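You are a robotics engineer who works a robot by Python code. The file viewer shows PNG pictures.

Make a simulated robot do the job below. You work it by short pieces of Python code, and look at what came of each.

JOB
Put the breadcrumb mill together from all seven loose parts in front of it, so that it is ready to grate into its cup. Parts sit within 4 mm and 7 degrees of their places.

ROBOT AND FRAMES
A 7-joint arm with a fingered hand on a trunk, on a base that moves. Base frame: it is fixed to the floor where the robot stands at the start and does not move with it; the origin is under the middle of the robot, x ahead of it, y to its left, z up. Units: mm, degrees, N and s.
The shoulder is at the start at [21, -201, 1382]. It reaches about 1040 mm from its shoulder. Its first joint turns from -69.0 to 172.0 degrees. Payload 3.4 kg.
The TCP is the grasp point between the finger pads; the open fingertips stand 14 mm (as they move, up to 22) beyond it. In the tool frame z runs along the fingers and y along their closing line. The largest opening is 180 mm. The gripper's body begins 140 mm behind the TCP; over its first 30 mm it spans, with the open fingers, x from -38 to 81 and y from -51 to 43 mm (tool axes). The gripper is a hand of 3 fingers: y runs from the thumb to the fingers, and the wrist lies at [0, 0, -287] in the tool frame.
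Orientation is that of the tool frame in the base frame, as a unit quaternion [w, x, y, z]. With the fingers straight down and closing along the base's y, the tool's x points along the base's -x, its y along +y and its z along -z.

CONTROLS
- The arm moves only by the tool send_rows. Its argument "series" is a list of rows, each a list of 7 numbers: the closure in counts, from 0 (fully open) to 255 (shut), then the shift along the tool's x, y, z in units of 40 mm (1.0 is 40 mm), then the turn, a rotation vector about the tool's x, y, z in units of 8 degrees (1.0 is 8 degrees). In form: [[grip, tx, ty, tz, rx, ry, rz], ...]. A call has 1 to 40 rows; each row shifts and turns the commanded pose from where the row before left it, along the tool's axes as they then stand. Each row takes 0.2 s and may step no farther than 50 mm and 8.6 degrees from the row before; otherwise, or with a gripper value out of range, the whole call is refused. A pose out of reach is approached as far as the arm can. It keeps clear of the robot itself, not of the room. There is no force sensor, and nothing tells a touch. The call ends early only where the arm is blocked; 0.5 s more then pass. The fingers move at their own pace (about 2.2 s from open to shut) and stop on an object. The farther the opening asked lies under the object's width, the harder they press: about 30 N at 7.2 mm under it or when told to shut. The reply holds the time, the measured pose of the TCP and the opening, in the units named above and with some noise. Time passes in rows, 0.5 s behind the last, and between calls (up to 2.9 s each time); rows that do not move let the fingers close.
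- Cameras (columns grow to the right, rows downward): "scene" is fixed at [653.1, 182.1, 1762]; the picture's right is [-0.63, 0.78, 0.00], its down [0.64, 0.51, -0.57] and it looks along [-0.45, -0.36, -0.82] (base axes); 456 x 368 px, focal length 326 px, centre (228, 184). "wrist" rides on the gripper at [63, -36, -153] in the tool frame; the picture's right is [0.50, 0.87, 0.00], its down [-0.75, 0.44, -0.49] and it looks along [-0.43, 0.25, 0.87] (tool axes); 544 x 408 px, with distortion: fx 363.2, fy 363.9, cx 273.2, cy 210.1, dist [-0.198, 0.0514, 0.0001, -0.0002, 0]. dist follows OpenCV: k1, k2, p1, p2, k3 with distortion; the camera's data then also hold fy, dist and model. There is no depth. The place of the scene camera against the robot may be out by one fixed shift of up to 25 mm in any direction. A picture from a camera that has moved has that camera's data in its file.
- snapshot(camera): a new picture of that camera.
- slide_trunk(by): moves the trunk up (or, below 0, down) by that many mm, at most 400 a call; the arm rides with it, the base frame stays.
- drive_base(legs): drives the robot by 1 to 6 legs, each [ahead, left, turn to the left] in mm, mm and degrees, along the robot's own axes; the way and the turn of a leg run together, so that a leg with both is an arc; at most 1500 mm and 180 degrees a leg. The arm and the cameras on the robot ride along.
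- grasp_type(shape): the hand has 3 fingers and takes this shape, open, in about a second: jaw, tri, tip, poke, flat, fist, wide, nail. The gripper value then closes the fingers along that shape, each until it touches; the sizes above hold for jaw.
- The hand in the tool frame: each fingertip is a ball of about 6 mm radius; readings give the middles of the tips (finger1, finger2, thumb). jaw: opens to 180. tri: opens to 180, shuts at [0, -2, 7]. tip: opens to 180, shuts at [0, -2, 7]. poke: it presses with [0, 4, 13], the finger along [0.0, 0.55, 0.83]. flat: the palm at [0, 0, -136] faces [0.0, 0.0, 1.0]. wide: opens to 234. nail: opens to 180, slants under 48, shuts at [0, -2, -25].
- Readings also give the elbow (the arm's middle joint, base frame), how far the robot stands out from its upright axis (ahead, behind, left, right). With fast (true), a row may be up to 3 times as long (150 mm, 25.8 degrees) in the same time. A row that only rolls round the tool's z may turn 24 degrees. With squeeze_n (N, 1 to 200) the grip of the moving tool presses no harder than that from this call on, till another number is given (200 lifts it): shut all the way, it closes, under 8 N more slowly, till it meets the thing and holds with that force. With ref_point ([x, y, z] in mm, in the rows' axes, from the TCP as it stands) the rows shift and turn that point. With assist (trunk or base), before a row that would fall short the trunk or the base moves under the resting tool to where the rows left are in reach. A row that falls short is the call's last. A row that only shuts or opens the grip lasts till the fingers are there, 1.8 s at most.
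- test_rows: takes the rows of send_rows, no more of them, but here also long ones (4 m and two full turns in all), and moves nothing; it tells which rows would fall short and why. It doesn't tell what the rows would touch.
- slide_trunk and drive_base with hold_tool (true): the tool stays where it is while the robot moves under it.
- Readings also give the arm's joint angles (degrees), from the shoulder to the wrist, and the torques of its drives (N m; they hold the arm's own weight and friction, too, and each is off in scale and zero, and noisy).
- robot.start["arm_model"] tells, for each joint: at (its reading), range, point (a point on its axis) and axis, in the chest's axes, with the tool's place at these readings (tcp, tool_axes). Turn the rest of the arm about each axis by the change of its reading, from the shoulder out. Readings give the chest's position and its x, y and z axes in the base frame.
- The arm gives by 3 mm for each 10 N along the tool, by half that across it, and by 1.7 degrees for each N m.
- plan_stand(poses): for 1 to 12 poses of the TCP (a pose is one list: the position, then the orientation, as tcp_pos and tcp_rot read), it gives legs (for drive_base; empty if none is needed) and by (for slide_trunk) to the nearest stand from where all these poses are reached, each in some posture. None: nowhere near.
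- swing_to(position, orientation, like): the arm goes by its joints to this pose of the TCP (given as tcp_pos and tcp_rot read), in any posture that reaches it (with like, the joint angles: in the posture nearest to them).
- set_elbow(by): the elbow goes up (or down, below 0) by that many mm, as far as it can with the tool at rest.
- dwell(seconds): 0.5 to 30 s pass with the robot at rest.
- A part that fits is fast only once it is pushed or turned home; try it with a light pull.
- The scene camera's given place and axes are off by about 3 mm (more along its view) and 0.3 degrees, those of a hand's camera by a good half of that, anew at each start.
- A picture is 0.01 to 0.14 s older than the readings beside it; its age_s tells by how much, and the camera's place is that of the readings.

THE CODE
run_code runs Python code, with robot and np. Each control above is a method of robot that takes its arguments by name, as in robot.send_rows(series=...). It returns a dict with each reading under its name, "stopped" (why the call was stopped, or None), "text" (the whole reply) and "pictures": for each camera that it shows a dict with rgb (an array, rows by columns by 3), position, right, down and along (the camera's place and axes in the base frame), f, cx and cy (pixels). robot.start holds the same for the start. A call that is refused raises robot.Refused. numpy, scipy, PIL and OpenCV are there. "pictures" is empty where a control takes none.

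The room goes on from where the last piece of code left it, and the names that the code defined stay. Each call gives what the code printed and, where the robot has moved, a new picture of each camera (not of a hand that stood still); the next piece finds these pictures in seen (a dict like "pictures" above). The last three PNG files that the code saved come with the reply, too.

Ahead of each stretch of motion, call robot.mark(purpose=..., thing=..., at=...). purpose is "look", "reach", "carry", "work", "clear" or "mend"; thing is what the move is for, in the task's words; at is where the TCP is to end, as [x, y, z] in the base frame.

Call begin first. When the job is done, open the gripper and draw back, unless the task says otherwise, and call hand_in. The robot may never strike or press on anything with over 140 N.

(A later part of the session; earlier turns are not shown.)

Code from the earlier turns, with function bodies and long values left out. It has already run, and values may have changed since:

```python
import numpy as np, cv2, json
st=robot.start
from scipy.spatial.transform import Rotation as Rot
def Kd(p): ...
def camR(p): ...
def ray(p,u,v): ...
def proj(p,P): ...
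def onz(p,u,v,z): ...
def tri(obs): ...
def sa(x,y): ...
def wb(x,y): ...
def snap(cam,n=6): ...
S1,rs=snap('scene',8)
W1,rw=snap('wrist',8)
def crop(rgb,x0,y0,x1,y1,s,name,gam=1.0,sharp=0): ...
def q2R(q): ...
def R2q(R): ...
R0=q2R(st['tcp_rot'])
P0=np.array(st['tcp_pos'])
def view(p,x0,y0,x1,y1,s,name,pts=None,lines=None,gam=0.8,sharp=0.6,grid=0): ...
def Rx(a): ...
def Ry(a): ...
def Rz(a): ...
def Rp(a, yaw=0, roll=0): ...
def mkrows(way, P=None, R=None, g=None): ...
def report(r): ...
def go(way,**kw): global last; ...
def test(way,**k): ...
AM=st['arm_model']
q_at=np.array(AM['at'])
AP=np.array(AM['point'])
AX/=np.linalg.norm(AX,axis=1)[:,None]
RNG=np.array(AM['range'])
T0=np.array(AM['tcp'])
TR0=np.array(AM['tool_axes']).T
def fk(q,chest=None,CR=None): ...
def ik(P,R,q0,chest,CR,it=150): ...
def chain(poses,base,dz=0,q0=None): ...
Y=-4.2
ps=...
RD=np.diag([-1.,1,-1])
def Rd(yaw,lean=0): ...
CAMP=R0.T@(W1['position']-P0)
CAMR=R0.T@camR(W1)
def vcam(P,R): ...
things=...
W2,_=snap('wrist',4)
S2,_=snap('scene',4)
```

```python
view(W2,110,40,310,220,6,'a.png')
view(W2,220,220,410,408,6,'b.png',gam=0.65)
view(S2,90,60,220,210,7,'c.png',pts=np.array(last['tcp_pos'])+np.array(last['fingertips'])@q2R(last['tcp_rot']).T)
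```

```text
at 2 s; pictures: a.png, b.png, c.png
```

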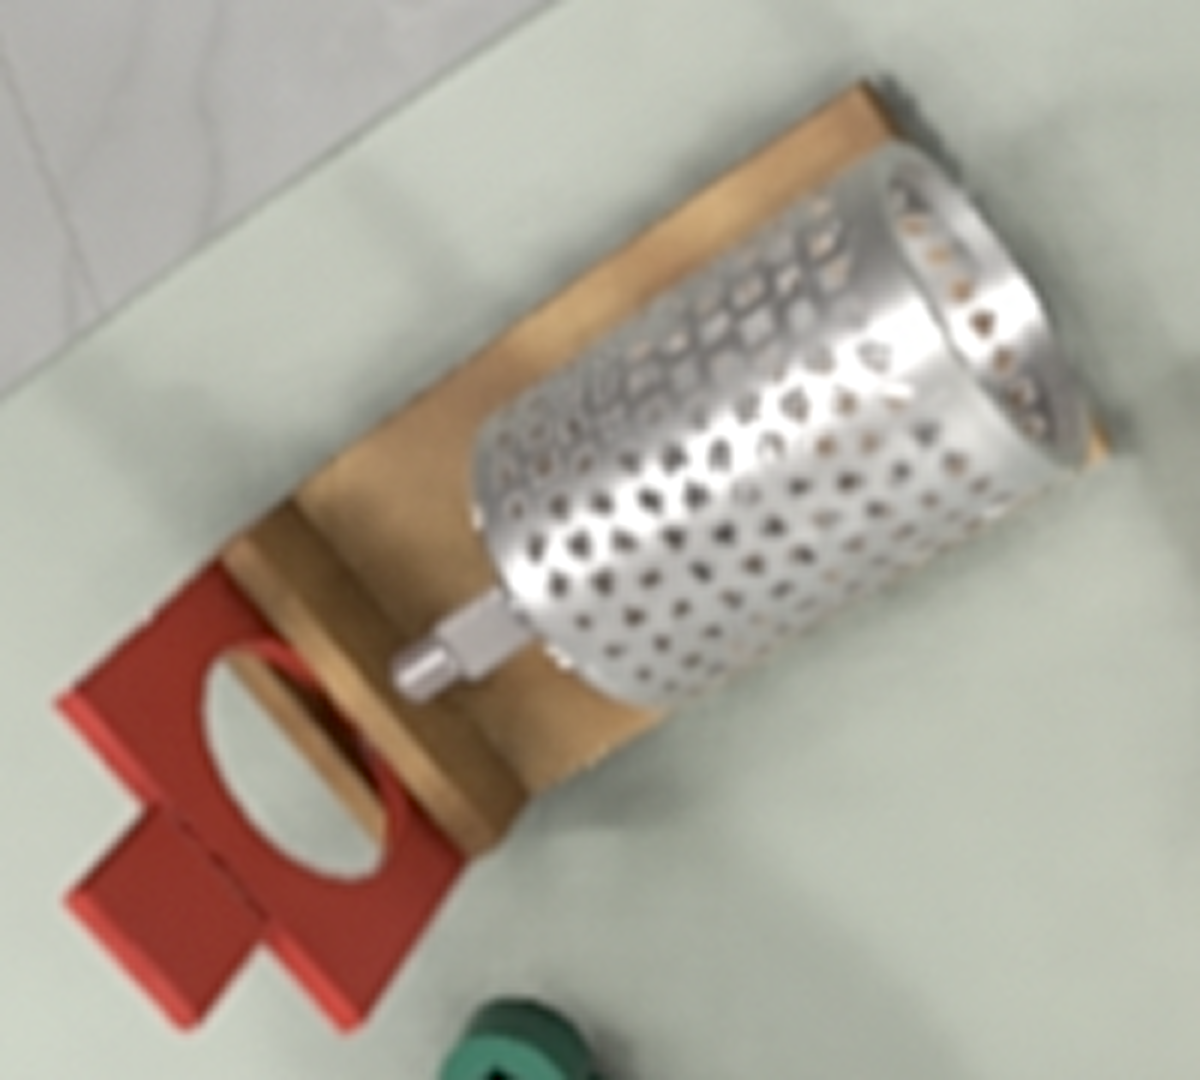

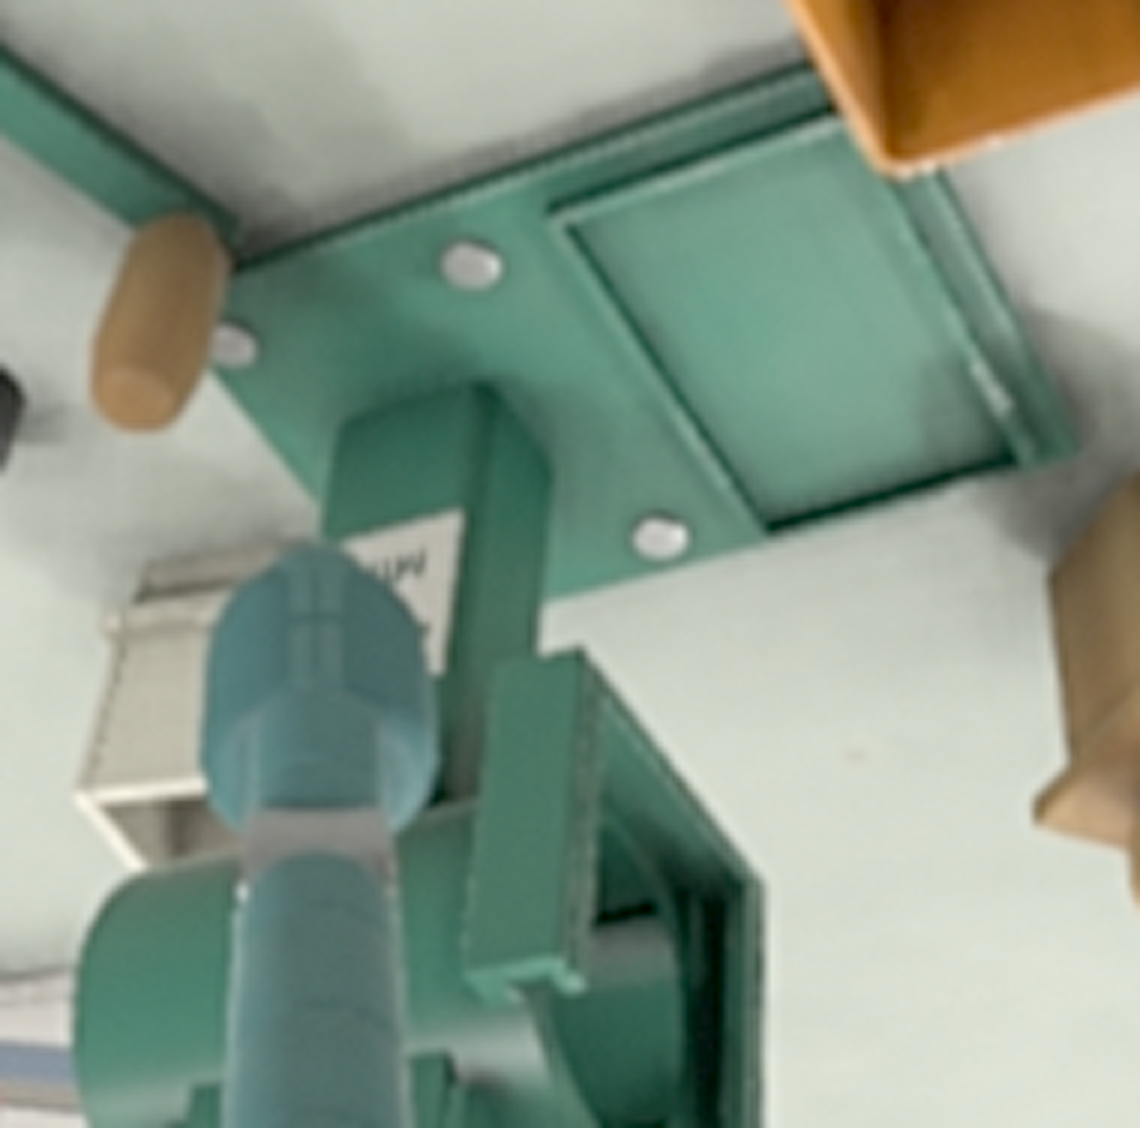

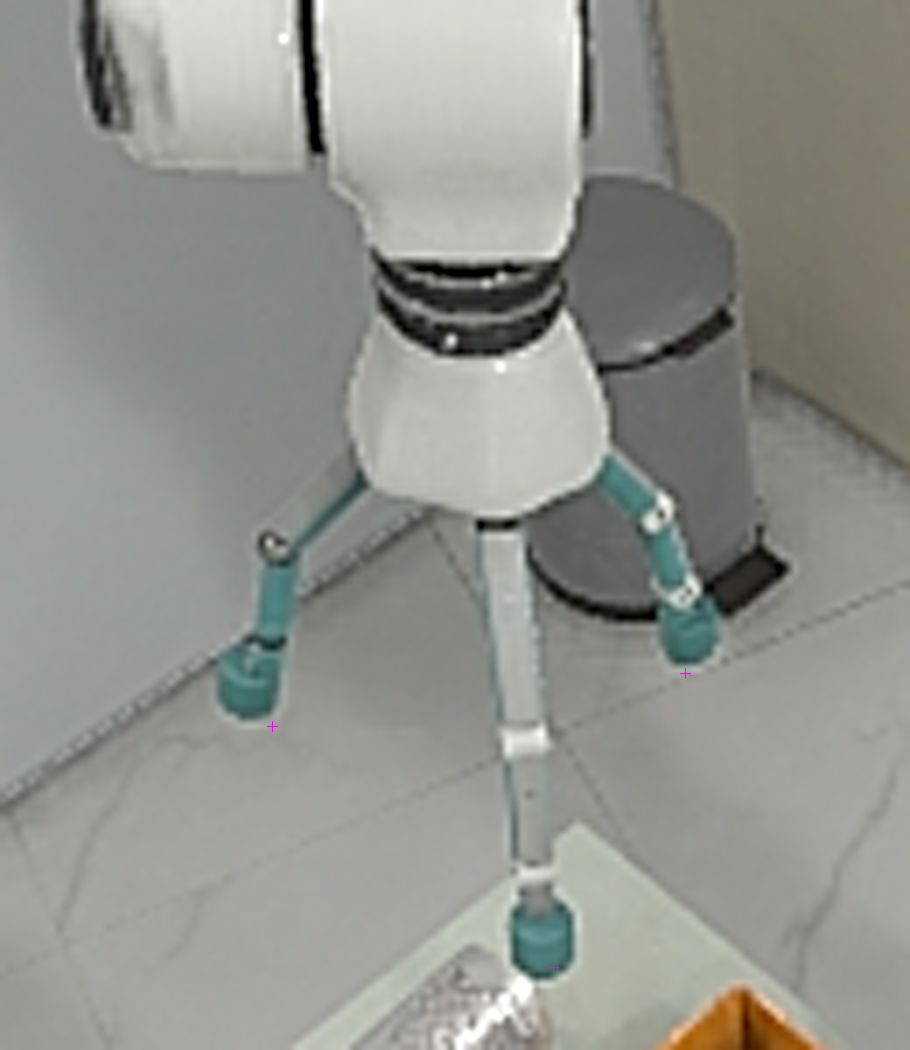

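```python
from scipy.optimize import least_squares
def px(x0,y0,s): return lambda x,y:(x0+(x+.5)/s-.5,y0+(y+.5)/s-.5)
w2a=px(110,40,6);w2b=px(220,220,6);w2f=px(0,0,2);w1b=px(330,220,7);w1c=px(245,165,7);s1a=px(110,185,7);w0b=px(235,155,4)
V={'W1':W1,'W2':W2,'S':S1}
OBS={
'boltNR':{'W2':w2b(471,264),'W1':w1b(249,301)},
'boltNL':{'W2':w2b(660,537),'W1':w1b(464,426),'S':s1a(705,740)},
'boltFR':{'W2':w2b(233,345),'W1':w1b(121,432),'S':s1a(425,695)},
'crankhole':{'W2':w2f(388,444),'W1':w1c(381,716),'S':s1a(200,540)},
'pushtop':{'W2':w2f(841,733),'W1':w1b(908,463),'S':s1a(993,565)},
'nuttop':{'W2':w2f(426,587),'W1':w1c(561,972),'S':s1a(273,826)},
'shafttip':{'W2':w2a(405,682),'W1':w1c(247,493),'S':s1a(170,297)},
'cupNL':{'W2':w2f(837,461),'W1':w0b(720,242),'S':s1a(760,243)},
'cupFL':{'W2':w2f(737,496),'W1':w0b(643,323),'S':s1a(669,328)},
'cupNR':{'W2':w2f(771,299),'W1':w0b(574,133),'S':s1a(603,114)},
'cupFR':{'W2':w2f(658,345),'W1':w0b(494,224),'S':s1a(509,192)},
'baseNL':{'W2':w2b(1078,452),'W1':w1b(703,235),'S':s1a(896,595)},
'tabR':{'W2':w2a(72,897),'W1':w1c(160,695),'S':s1a(47,240)},
'tabL':{'W2':w2a(190,1026),'W1':w1c(250,737)},
'gateR':{'W2':w2a(62,700),'W1':w1c(90,596)},
'gateL':{'W2':w2a(348,1026),'W1':w1c(320,698)},
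'boardNR':{'W2':w2a(862,86),'W1':w1c(360,55)},
}
def adj(p,dp,dr,local):
    q=dict(p);M=camR(p)
    if local: M2=M@Rot.from_rotvec(np.radians(dr)).as_matrix();q['position']=p['position']+M@dp
    else: M2=Rot.from_rotvec(np.radians(dr)).as_matrix()@M;q['position']=p['position']+dp
    q['right'],q['down'],q['along']=M2.T;return q
def BA(OBS,V,sig=0.4):
    names=list(OBS);wn=[k for k in V if k!='S']
    X0=[tri([(V[c],*uv) for c,uv in OBS[n].items()])[0] for n in names]
    def cams(x):
        C={'S':adj(V['S'],x[:3],x[3:6],False)}
        for i,k in enumerate(wn):
            e=x[12+6*i:18+6*i];C[k]=adj(adj(V[k],x[6:9],x[9:12],True),e[:3],e[3:],False)
        return C
    n0=12+6*len(wn)
    def res(x):
        C=cams(x);r=[x[:3]/15,x[3:6]/0.3,x[6:9]/1.5,x[9:12]/0.17]
        for i in range(len(wn)): e=x[12+6*i:18+6*i];r+=[e[:3]/0.4,e[3:]/0.06]
        for i,n in enumerate(names):
            for c,uv in OBS[n].items(): r.append((proj(C[c],x[n0+3*i:n0+3+3*i])[0]-uv)/sig)
        return np.concatenate(r)
    s=least_squares(res,np.r_[np.zeros(n0),np.ravel(X0)],loss='soft_l1');x=s.x;C=cams(x)
    PT={n:x[n0+3*i:n0+3+3*i] for i,n in enumerate(names)}
    print('scene',x[:3],x[3:6].round(2).tolist(),'wrist',x[6:9],x[9:12].round(2).tolist())
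    for n in names: print(n,PT[n],{c:(proj(C[c],PT[n])[0]-uv).round(1).tolist() for c,uv in OBS[n].items()})
    return C,PT,x
C,PT,xba=BA(OBS,V)
```

```text
scene [ -2.4   0.5 -18.5] [0.01, 0.06, 0.11] wrist [ 0.3 -0.6 -0.3] [-0.01, 0.15, 0.03]
boltNR [ 466.5 -111.4  869.6] {'W2': [0.1, 0.0], 'W1': [-0.2, 0.0]}
boltNL [472.1 -20.6 870.5] {'W2': [0.1, -0.0], 'W1': [-0.2, 0.1], 'S': [0.1, -0.0]}
boltFR [ 525.9 -115.2  869.9] {'W2': [-0.1, 0.0], 'W1': [-0.1, -0.0], 'S': [0.4, -0.0]}
crankhole [ 539.5 -228.2  875.1] {'W2': [-0.0, 0.0], 'W1': [0.1, -0.1], 'S': [-0.2, 0.0]}
pushtop [377.   38.5 953.3] {'W2': [0.1, 0.1], 'W1': [0.0, -0.1], 'S': [-0.2, 0.1]}
nuttop [ 597.8 -123.2  876.8] {'W2': [-0.1, -0.2], 'W1': [0.4, 0.2], 'S': [-0.1, -0.0]}
shafttip [ 480.4 -309.4  896.9] {'W2': [0.1, -0.1], 'W1': [0.1, 0.2], 'S': [-1.3, -0.0]}
cupNL [ 312.9 -126.1  914.5] {'W2': [-0.0, -0.0], 'W1': [0.3, 0.0], 'S': [-0.3, 0.1]}
cupFL [ 365.5 -129.5  914.5] {'W2': [0.1, -0.1], 'W1': [0.1, 0.2], 'S': [-0.2, 0.1]}
cupNR [ 305.  -218.9  912.9] {'W2': [-0.1, 0.1], 'W1': [0.0, -0.2], 'S': [0.1, -0.1]}
cupFR [ 358.4 -223.4  913.1] {'W2': [0.0, 0.2], 'W1': [-0.3, -0.4], 'S': [0.2, -0.1]}
baseNL [379.5   0.7 866.3] {'W2': [-0.2, 0.0], 'W1': [0.0, -0.1], 'S': [0.3, -0.1]}
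tabR [ 504.3 -321.9  964.4] {'W2': [-0.1, -0.0], 'W1': [0.0, 0.1], 'S': [0.6, 0.1]}
tabL [ 504.5 -296.1  964.2] {'W2': [-0.0, 0.0], 'W1': [-0.0, -0.1]}
gateR [ 502.8 -343.4  938.9] {'W2': [-0.0, 0.1], 'W1': [-0.0, -0.1]}
gateL [ 499.7 -277.2  942.8] {'W2': [0.0, -0.1], 'W1': [0.1, 0.3]}
boardNR [ 368.  -342.4  867.8] {'W2': [0.0, -0.0], 'W1': [-0.0, 0.0]}
at 2 s; pictures: none, as the robot has not moved
```

```python
def basis(a):
    a=np.array(a,float);a/=np.linalg.norm(a);u=np.cross([0,0,1],a) if abs(a[2])<0.9 else np.cross([0,1,0],a);u/=np.linalg.norm(u);return a,u,np.cross(a,u)
def circ(c,a,r,n=90):
    a,u,v=basis(a);t=np.linspace(0,2*np.pi,n+1)[:,None];return np.array(c)+r*(np.cos(t)*u+np.sin(t)*v)
def dcurve(p,L,uvs):
    Q=proj(p,L);A=Q[:-1];B=Q[1:];D=B-A;out=[]
    for uv in uvs:
        t=np.clip(((uv-A)*D).sum(1)/np.maximum((D*D).sum(1),1e-12),0,1);E=A+t[:,None]*D-uv
        d=np.linalg.norm(E,axis=1);i=d.argmin();out.append(d[i]*np.sign(D[i,0]*E[i,1]-D[i,1]*E[i,0]))
    return np.array(out)
def dsil(p,c,a,r,uvs):
    out=[]
    for uv in uvs:
        o,d=ray(p,*uv);n=np.cross(d,a);n/=np.linalg.norm(n);out.append((abs((c-o)@n)-r)*p['f']/np.linalg.norm(c-o))
    return np.array(out)
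def sil(p,c,a,r,t0,t1):
    a=np.array(a);o=p['position']-c;o=o-(o@a)*a;D=np.linalg.norm(o);e=o/D;f=np.cross(a,e);ca=r/D;sa_=np.sqrt(1-ca*ca)
    return [np.array([c+a*t+r*(ca*e+s*sa_*f) for t in np.linspace(t0,t1,10)]) for s in(1,-1)]
def dirv(yaw,pit): return Rz(yaw)@np.array([np.cos(np.radians(pit)),0,np.sin(np.radians(pit))])
A=lambda f,L:np.array([f(*x) for x in L])
def res(x):
    c=x[:3];a=dirv(x[3],x[4]);r,L,Ls=x[5:8]
    return np.concatenate([
     dcurve(C['W2'],circ(c,a,r),A(w2a,[(905,142),(950,167),(1000,228),(1052,322),(1090,420)])),
     dcurve(C['W2'],circ(c,a,r-0.7),A(w2a,[(886,190),(905,260),(950,345),(1010,420)])),
     dcurve(C['W2'],circ(c+a*L,a,r),A(w2a,[(477,450),(474,510),(507,600),(560,662),(630,702)])),
     dsil(C['W2'],c,a,r,A(w2a,[(860,165),(700,272),(520,392),(1040,492),(850,606),(700,696)])),
     dsil(C['W1'],c,a,r,A(w1c,[(390,110),(260,292),(565,230),(420,428)])),
     dcurve(C['W1'],circ(c,a,r),A(w1c,[(430,83),(500,112),(560,165)])),
     dcurve(C['W1'],circ(c+a*L,a,r),A(w1c,[(246,340),(270,388),(360,445)])),
     dsil(C['S'],c,a,r,A(s1a,[(300,92),(220,165),(390,190),(310,260)])),
     proj(C['W2'],c+a*Ls)[0]-w2a(403,683),proj(C['W1'],c+a*Ls)[0]-w1c(246,494),[x[4]/1.0]])
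s=least_squares(res,[372,-302,897,-4,0,24,68,110],loss='soft_l1');print(s.x,s.fun.round(1))
def drumlines(p,c,a,r=None,L=None,Ls=None):
    r=r or DR;L=L or DL;Ls=Ls or DLS
    return [circ(c,a,r),circ(c+a*L,a,r),circ(c+a*Ls,a,3.5),np.array([c,c+a*Ls])]+sil(p,c,a,r,0,L)
Dc=s.x[:3];Da=dirv(*s.x[3:5]);DR,DL,DLS=s.x[5:8]
view(C['W2'],110,40,310,220,6,'a.png',lines=drumlines(C['W2'],Dc,Da))
view(C['S'],110,185,180,255,12,'b.png',lines=drumlines(C['S'],Dc,Da))
view(C['W1'],245,165,345,275,9,'c.png',lines=drumlines(C['W1'],Dc,Da))
```

```text
[ 363.6 -307.4  893.    -0.6   -0.4   27.2   77.7  120.2] [ 0.2  0.8  0.4 -0.4 -0.2 -0.3  0.3  0.4 -0.2 -0.9  0.1  1.1  0.5 -0.8 -0.2 -0.1  0.6 -0.3  0.2  0.4 -0.3  0.1 -0.6 -0.2 -0.4 -0.1 -0.4 -0.9 -0.  -0.2  0.3
  0.1  0.8  0.3  0.2 -0.1 -0.4  0.2 -0.4]
at 2 s; pictures: a.png, b.png, c.png
```

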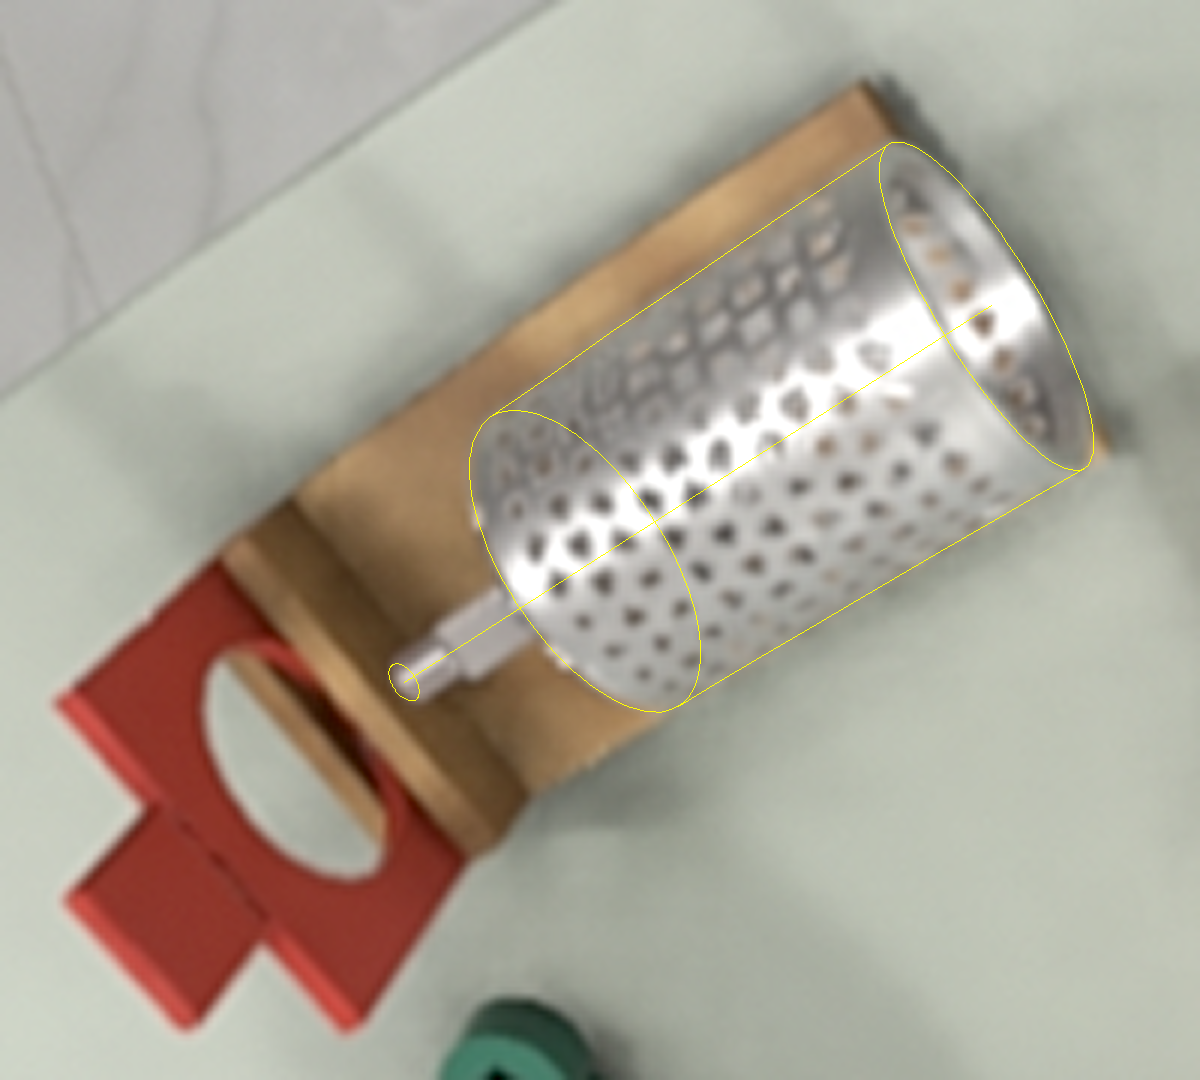

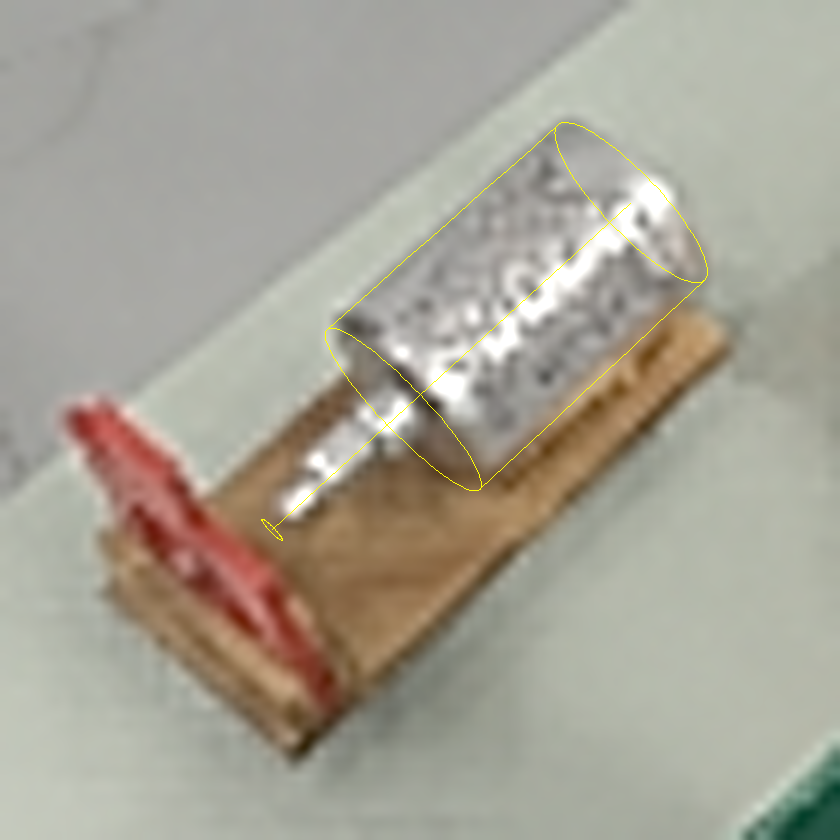

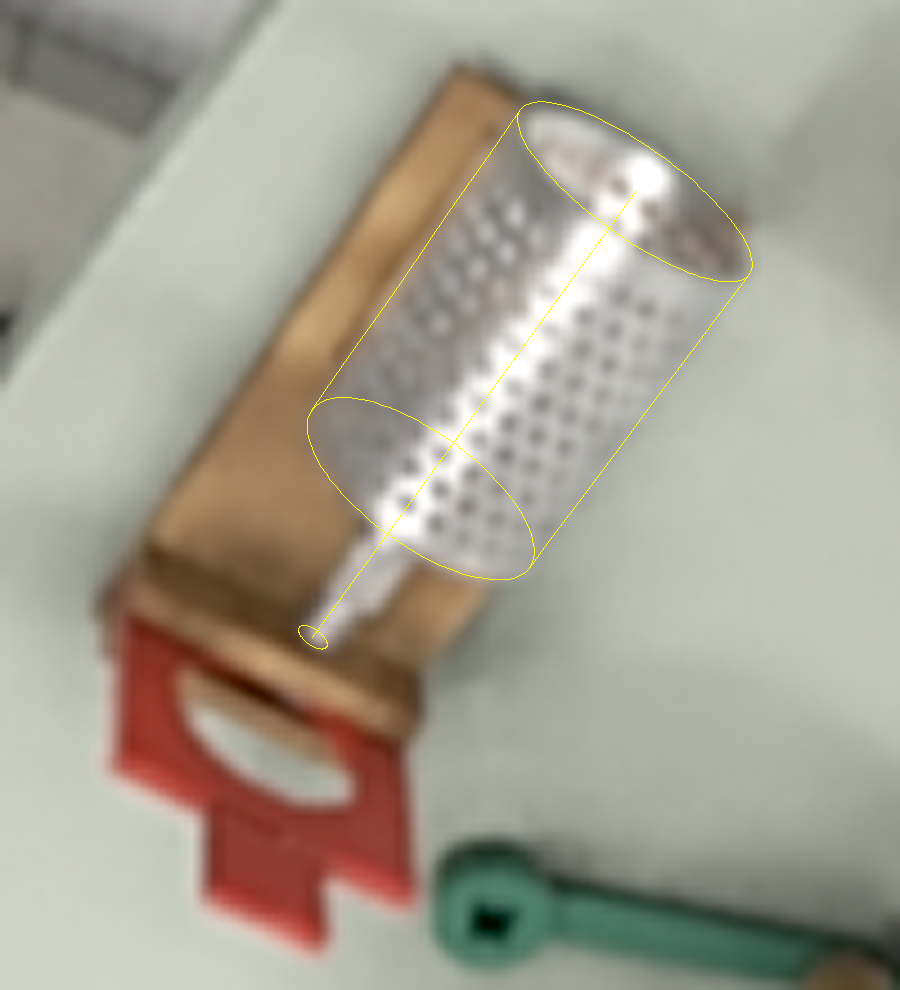

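```python
def fixw(p): return adj(p,xba[6:9],xba[9:12],True)
def fixs(p): return adj(p,xba[:3],xba[3:6],False)
def look(n=4):
    w,_=snap('wrist',n);s,_=snap('scene',n);return fixw(w),fixs(s)
def tipsW(r=None):
    r=r or last
    return np.array(r['tcp_pos'])+np.array(r['fingertips'])@q2R(r['tcp_rot']).T
RG=Rz(-0.6)@Ry(-10)@Rz(30)@RD
r=go([dict(P=[352,-306,950],R=RG,g=120,v=22)])
W3,S3=look()
view(W3,0,0,544,408,2,'a.png',pts=tipsW(),lines=drumlines(W3,Dc,Da))
view(S3,110,120,210,240,9,'b.png',pts=tipsW())
```

```text
t 5.4 stopped None | tcp [ 353.  -304.3  949.9] err [ 1.   1.7 -0.1] roterr [-0.2 -0.1 -0.2] w 94.8
 tips [[45.8, 26.4, 6.4], [-47.5, 26.9, 6.3], [-0.4, -53.7, 6.8]] 
 q [14.6, 75.2, -31.4, 128.0, -118.9, 79.9, 106.2] tau [8.16, 14.21, 9.21, 3.38, 0.75, -0.11, 0.15] elbow [75.3, -567.1, 1280.6] base [2.1, 0.0, 0.0] chest [3.1, -6.4, 1382.3]
at 5 s; pictures: scene, wrist, a.png, b.png
```

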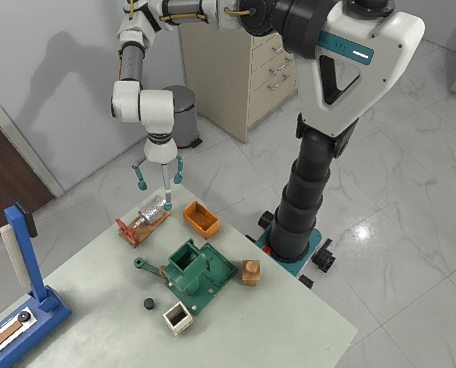

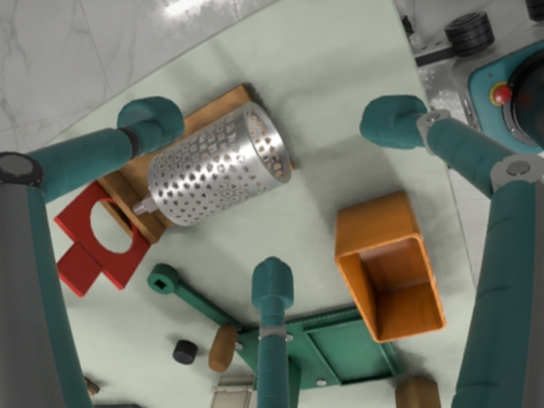

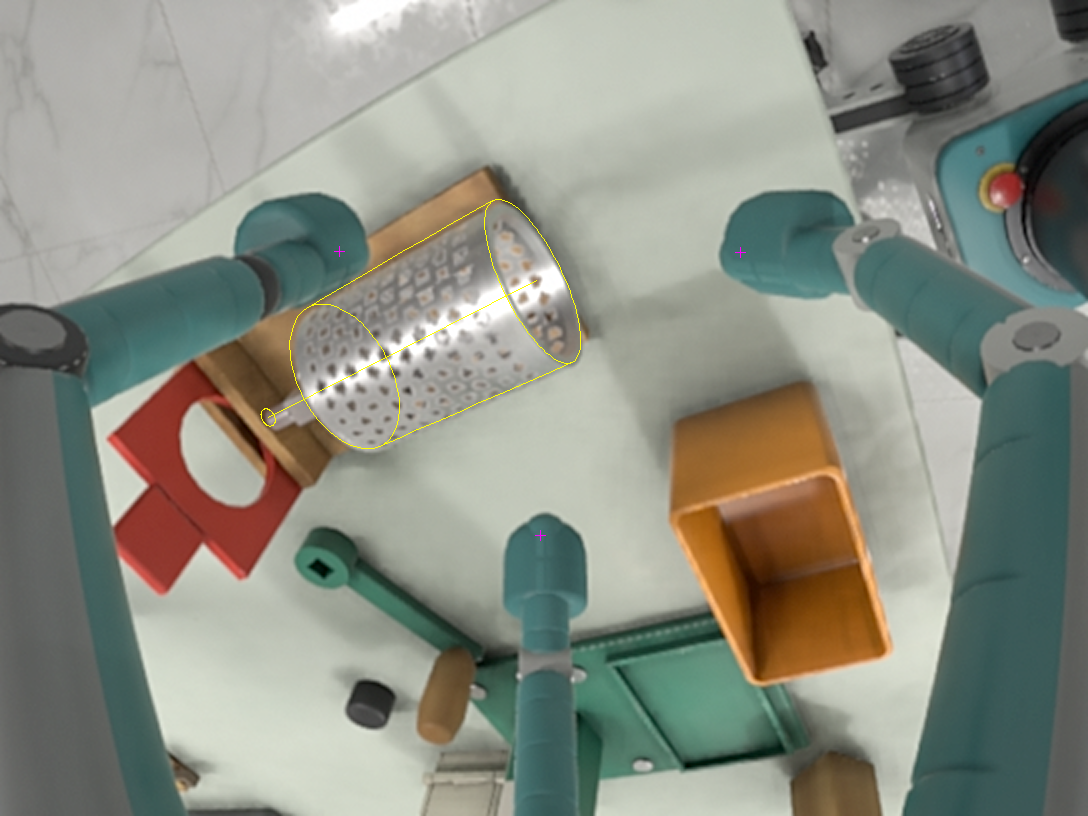

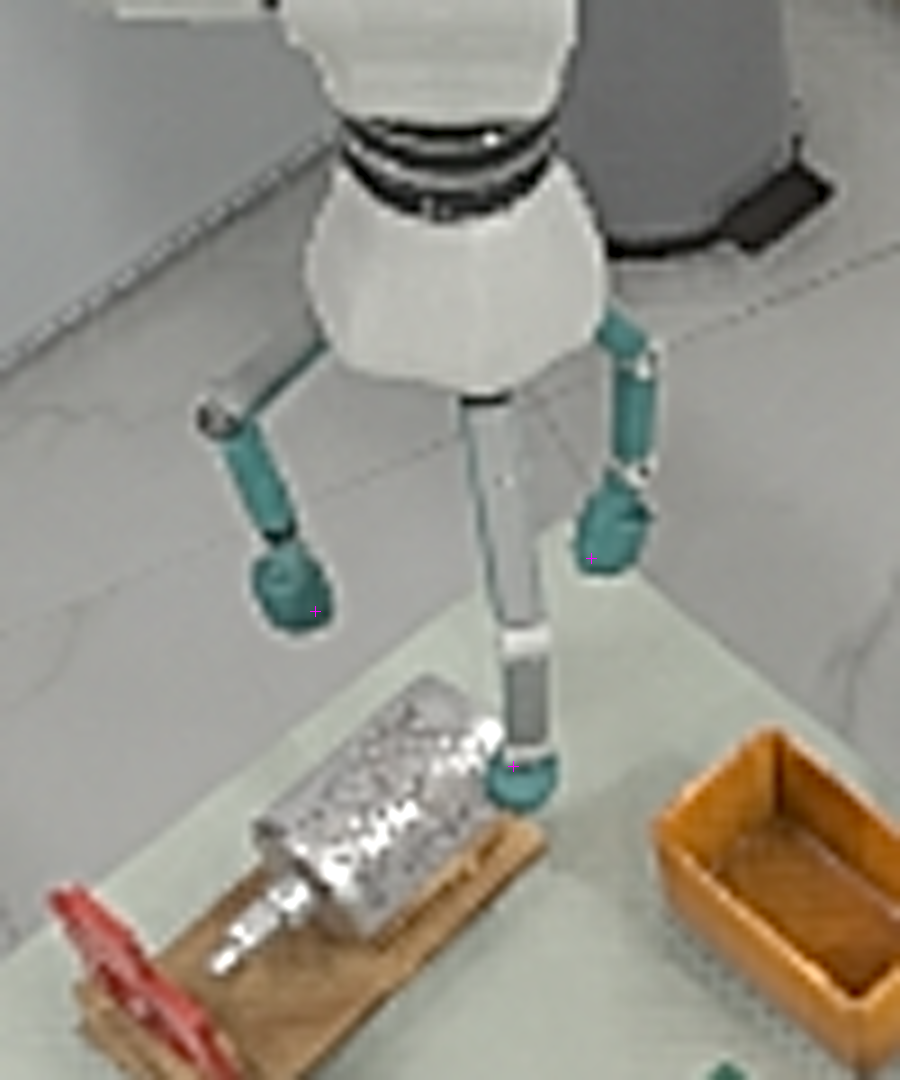

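```python
view(W3,120,85,305,240,6,'a.png',lines=drumlines(W3,Dc,Da))
view(W3,120,85,305,240,6,'b.png',gam=1.3)
view(W3,40,165,200,310,7,'c.png')
```

```text
at 5 s; pictures: a.png, b.png, c.png
```

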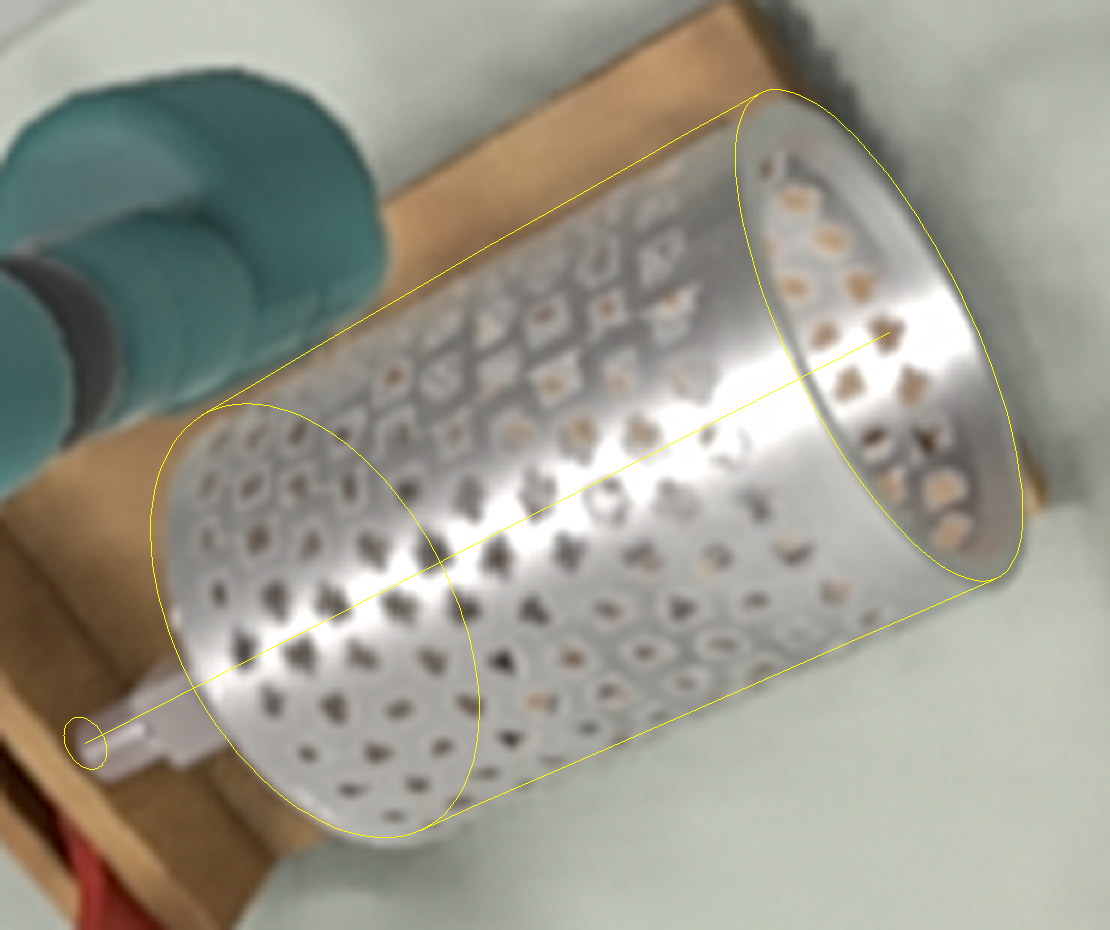

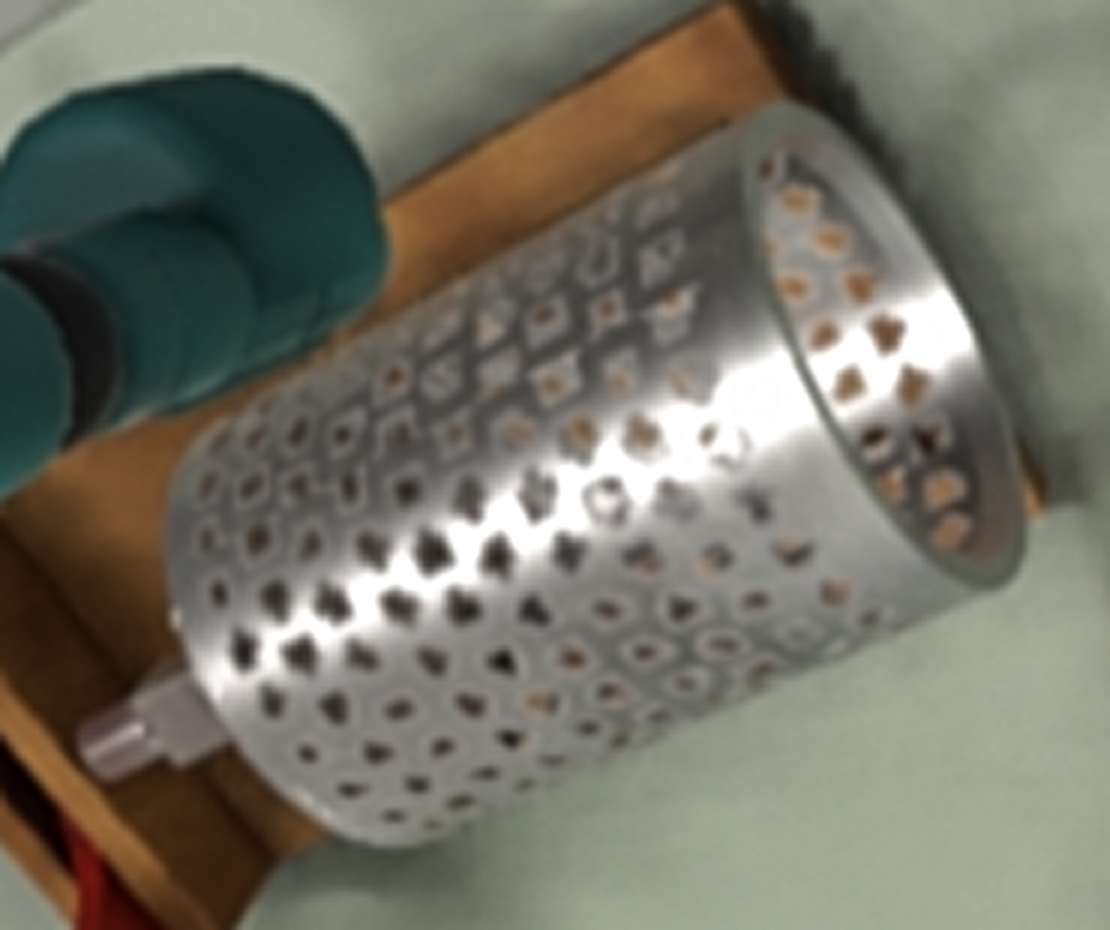

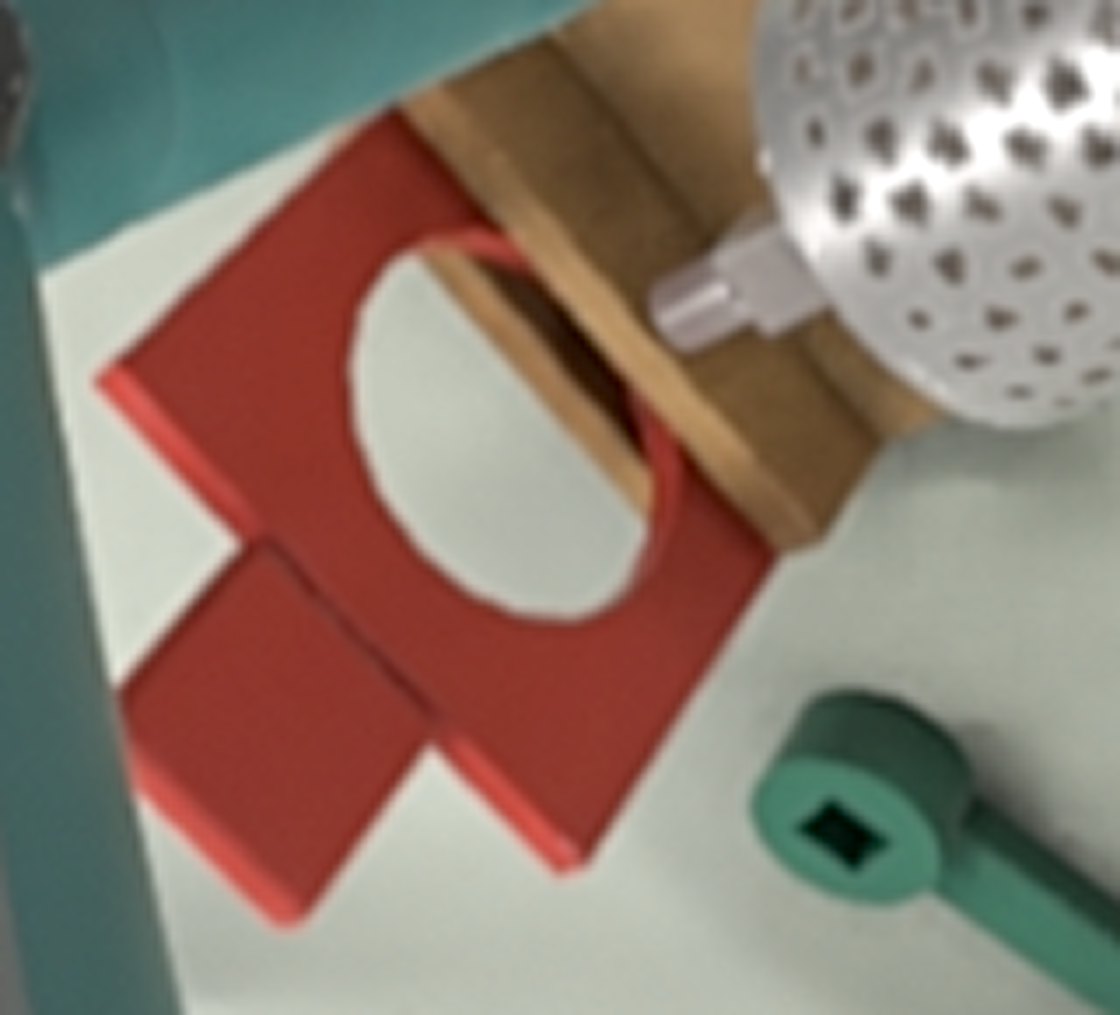

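```python
w3a=px(120,85,6);w3c=px(40,165,7)
W3raw,_=snap('wrist',4)
V['W3']=W3raw
OBS['crankhole']['W3']=w3c(843,836);OBS['tabL']['W3']=w3c(292,922);OBS['gateL']['W3']=w3c(573,870);OBS['gateR']['W3']=w3c(103,380)
OBS['boltNL']['W3']=w2f(643,765);OBS['cupNL']['W3']=w2f(889,653);OBS['cupFL']['W3']=w2f(756,683);OBS['nuttop']['W3']=w2f(368,713)
OBS['boardNR']['W3']=w3a(730,4);OBS['shafttip']['W3']=w3a(92,756); OBS['shafttip'].pop('S')
C,PT,xba=BA(OBS,V)
def res2(x):
    c=x[:3];a=dirv(x[3],x[4]);r,L,Ls=x[5:8]
    return np.concatenate([res(x),
     dcurve(C['W3'],circ(c,a,r),A(w3a,[(780,100),(850,138),(930,250),(1000,405),(1027,520),(1000,586)])),
     dcurve(C['W3'],circ(c,a,r-0.7),A(w3a,[(750,190),(785,320),(850,455),(930,558)])),
     dcurve(C['W3'],circ(c+a*L,a,r),A(w3a,[(178,465),(166,540),(197,675),(270,778),(380,847)])),
     dsil(C['W3'],c,a,r,A(w3a,[(730,120),(480,275),(240,405),(940,607),(700,708),(470,820)])),
     proj(C['W3'],c+a*Ls)[0]-w3a(92,756)])
s=least_squares(res2,[364,-306,893,-0.6,0,27,77,120],loss='soft_l1');print(s.x,s.fun.round(1))
Dc=s.x[:3];Da=dirv(*s.x[3:5]);DR,DL,DLS=s.x[5:8]
```

```text
scene [ -2.    1.3 -17.8] [0.08, 0.07, 0.1] wrist [ 0.3 -0.9 -0.4] [-0.05, 0.2, 0.03]
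boltNR [ 466.3 -110.1  868.9] {'W2': [0.1, 0.0], 'W1': [-0.1, 0.0]}
boltNL [472.  -19.  869.6] {'W2': [0.1, -0.1], 'W1': [-0.2, 0.1], 'S': [0.1, 0.0], 'W3': [-0.0, 0.1]}
boltFR [ 525.9 -113.8  869.2] {'W2': [-0.1, 0.0], 'W1': [-0.1, -0.0], 'S': [0.4, -0.0]}
crankhole [ 539.5 -227.2  874.5] {'W2': [-0.1, 0.1], 'W1': [0.1, -0.0], 'S': [-0.3, -0.0], 'W3': [0.1, -0.1]}
pushtop [376.6  40.1 952.9] {'W2': [-0.0, 0.0], 'W1': [0.1, -0.1], 'S': [-0.1, 0.1]}
nuttop [ 598.2 -122.   875. ] {'W2': [-0.1, -0.8], 'W1': [0.2, -0.1], 'S': [-0.2, 0.1], 'W3': [0.0, 0.4]}
shafttip [ 480.6 -308.6  896. ] {'W2': [-0.0, -0.1], 'W1': [0.1, 0.3], 'W3': [0.0, -0.0]}
cupNL [ 312.4 -124.8  913.9] {'W2': [0.1, -0.1], 'W1': [0.5, -0.1], 'S': [-0.3, -0.0], 'W3': [-0.2, 0.0]}
cupFL [ 365.3 -128.3  913.9] {'W2': [-0.1, -0.0], 'W1': [0.1, 0.3], 'S': [-0.3, 0.0], 'W3': [0.1, -0.1]}
cupNR [ 304.7 -217.9  911.8] {'W2': [-0.1, 0.1], 'W1': [0.0, -0.2], 'S': [0.0, -0.1]}
cupFR [ 358.2 -222.3  912.2] {'W2': [0.0, 0.2], 'W1': [-0.3, -0.4], 'S': [0.1, -0.1]}
baseNL [379.2   2.2 865.6] {'W2': [-0.2, 0.0], 'W1': [0.1, -0.1], 'S': [0.3, -0.1]}
tabR [ 504.4 -321.1  963.7] {'W2': [-0.1, -0.0], 'W1': [-0.0, 0.1], 'S': [0.4, 0.1]}
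tabL [ 504.3 -295.2  963.8] {'W2': [0.2, 0.2], 'W1': [0.1, -0.1], 'W3': [-0.2, -0.1]}
gateR [ 503.8 -342.6  937.1] {'W2': [0.1, -0.0], 'W1': [-0.2, -0.2], 'W3': [0.0, 0.1]}
gateL [ 502.9 -274.3  937.4] {'W2': [1.1, -0.0], 'W1': [0.0, 0.3], 'W3': [-0.3, -0.1]}
boardNR [ 367.5 -341.8  868.8] {'W2': [-0.2, 0.1], 'W1': [0.0, 0.3], 'W3': [0.2, -0.1]}
[ 363.9 -306.6  891.6   -0.5    0.1   27.2   77.4  120.2] [ 0.5  1.3  0.9  0.1  0.2 -0.4  0.2  0.4 -0.1 -0.7  0.4  1.4  0.7 -0.6 -0.1  0.   0.8 -0.1  0.3  0.4 -0.4  0.2 -0.4 -0.2 -0.3  0.2 -0.1 -0.8  0.1 -0.   0.3
  0.1  0.8  0.4 -0.   0.2 -0.4  0.4  0.1  0.1 -0.  -0.8 -0.9 -0.   0.2 -0.2 -0.4  0.1  0.8 -0.1 -0.5 -0.1 -0.3  0.7  0.6 -1.2  0.5 -0.6 -1.4  0.2  0.2 -0.6]
at 5 s; pictures: none, as the robot has not moved
```

```python
r=go([dict(P=[359,-307.3,905],v=16,g=135),dict(P=[359,-307.3,895],v=6)])
r=go([dict(g=184,n=1)],squeeze_n=40)
W4,S4=look()
print(tipsW())
view(W4,0,0,544,408,2,'a.png',pts=tipsW(),lines=drumlines(W4,Dc,Da))
```

```text
t 6.8 stopped None | tcp [ 359.2 -306.9  894.3] err [ 0.2  0.4 -0.7] roterr [-0.1 -0.  -0.2] w 83.9
 tips [[42.1, 23.4, 7.1], [-42.7, 24.4, 6.7], [-0.1, -48.6, 6.7]] 
 q [11.7, 71.2, -34.4, 122.6, -125.0, 75.6, 104.2] tau [7.45, 13.16, 8.24, 3.77, 0.56, -0.17, 0.07] elbow [73.1, -560.0, 1246.8] base [2.1, 0.0, 0.0] chest [3.1, -6.4, 1382.3]
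t 8.3 stopped None | tcp [ 359.1 -306.9  894. ] err [ 0.1  0.4 -1. ] roterr [-0.1 -0.  -0.1] w 55.4
 tips [[18.9, 10.6, 5.2], [-32.0, 18.2, 7.2], [0.7, -33.5, 6.0]] 
 q [11.7, 71.2, -34.4, 122.6, -125.1, 75.6, 104.2] tau [8.92, 13.97, 8.47, 3.59, 0.66, 0.06, 0.09] elbow [73.1, -560.0, 1246.8] base [2.1, 0.0, 0.0] chest [3.2, -6.4, 1382.3]
[[ 338.7 -306.9  885.1]
 [ 379.1 -275.4  890.1]
 [ 375.7 -336.5  891. ]]
at 8 s; pictures: scene, wrist, a.png
```

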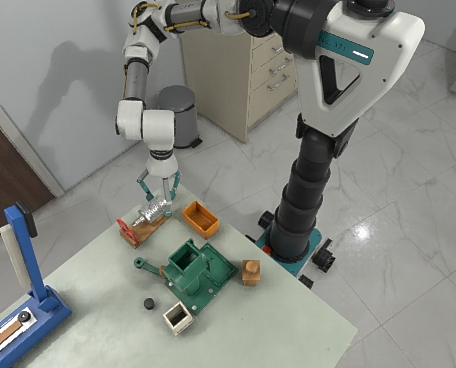

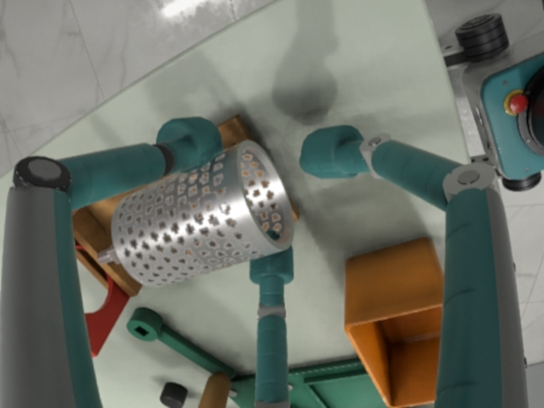

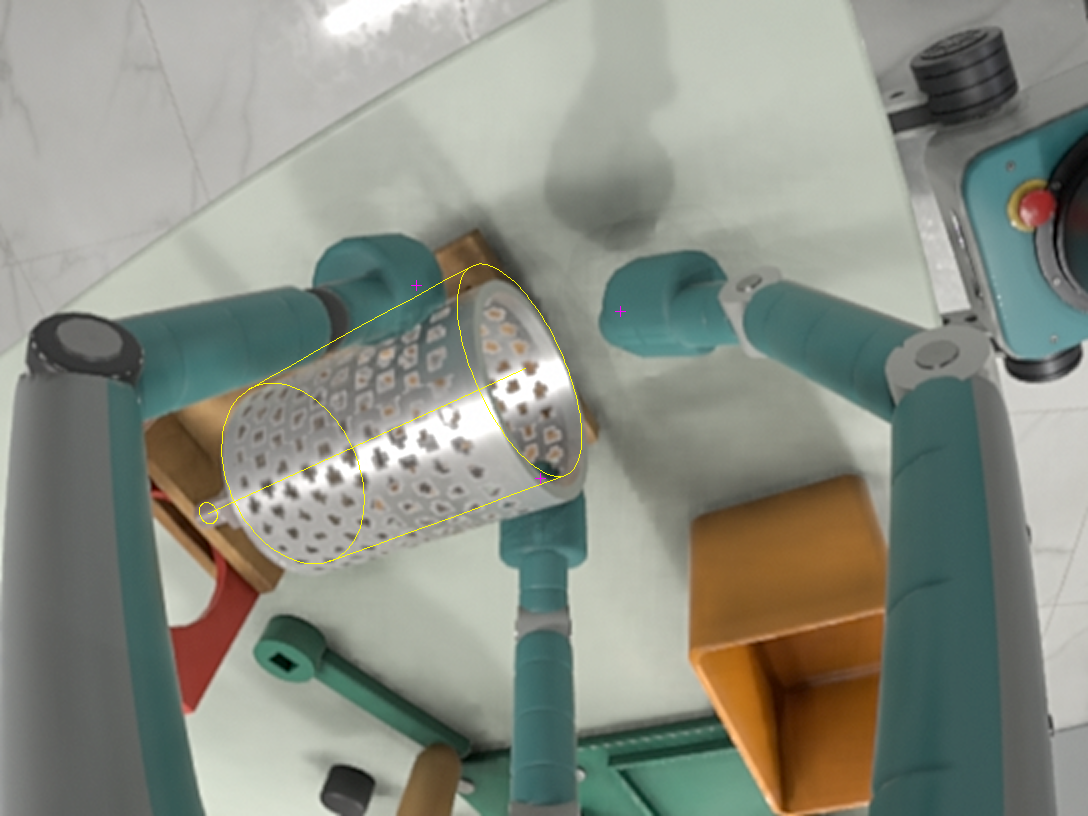

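```python
robot.mark(purpose="carry",thing="grating drum",at=[400,-62,1010])
r=go([dict(P=[357,-307.3,905],v=5),dict(P=[350,-307.3,935],v=15)])
W5,S5=look()
view(W5,90,110,330,310,5,'a.png')
view(S5,110,150,200,250,10,'b.png')
```

```text
t 10.2 stopped None | tcp [ 349.4 -306.   935. ] err [-0.6  1.3  0. ] roterr [-0.2  0.1 -0.2] w 55.8
 tips [[21.2, 11.1, 5.4], [-33.7, 17.1, 7.1], [0.7, -33.5, 6.0]] 
 q [12.7, 75.2, -31.9, 127.4, -120.7, 77.9, 106.2] tau [8.33, 14.54, 9.24, 3.42, 0.8, -0.05, 0.04] elbow [73.5, -567.6, 1275.5] base [2.1, 0.0, 0.0] chest [3.2, -6.5, 1382.3]
at 10 s; pictures: scene, wrist, a.png, b.png
```

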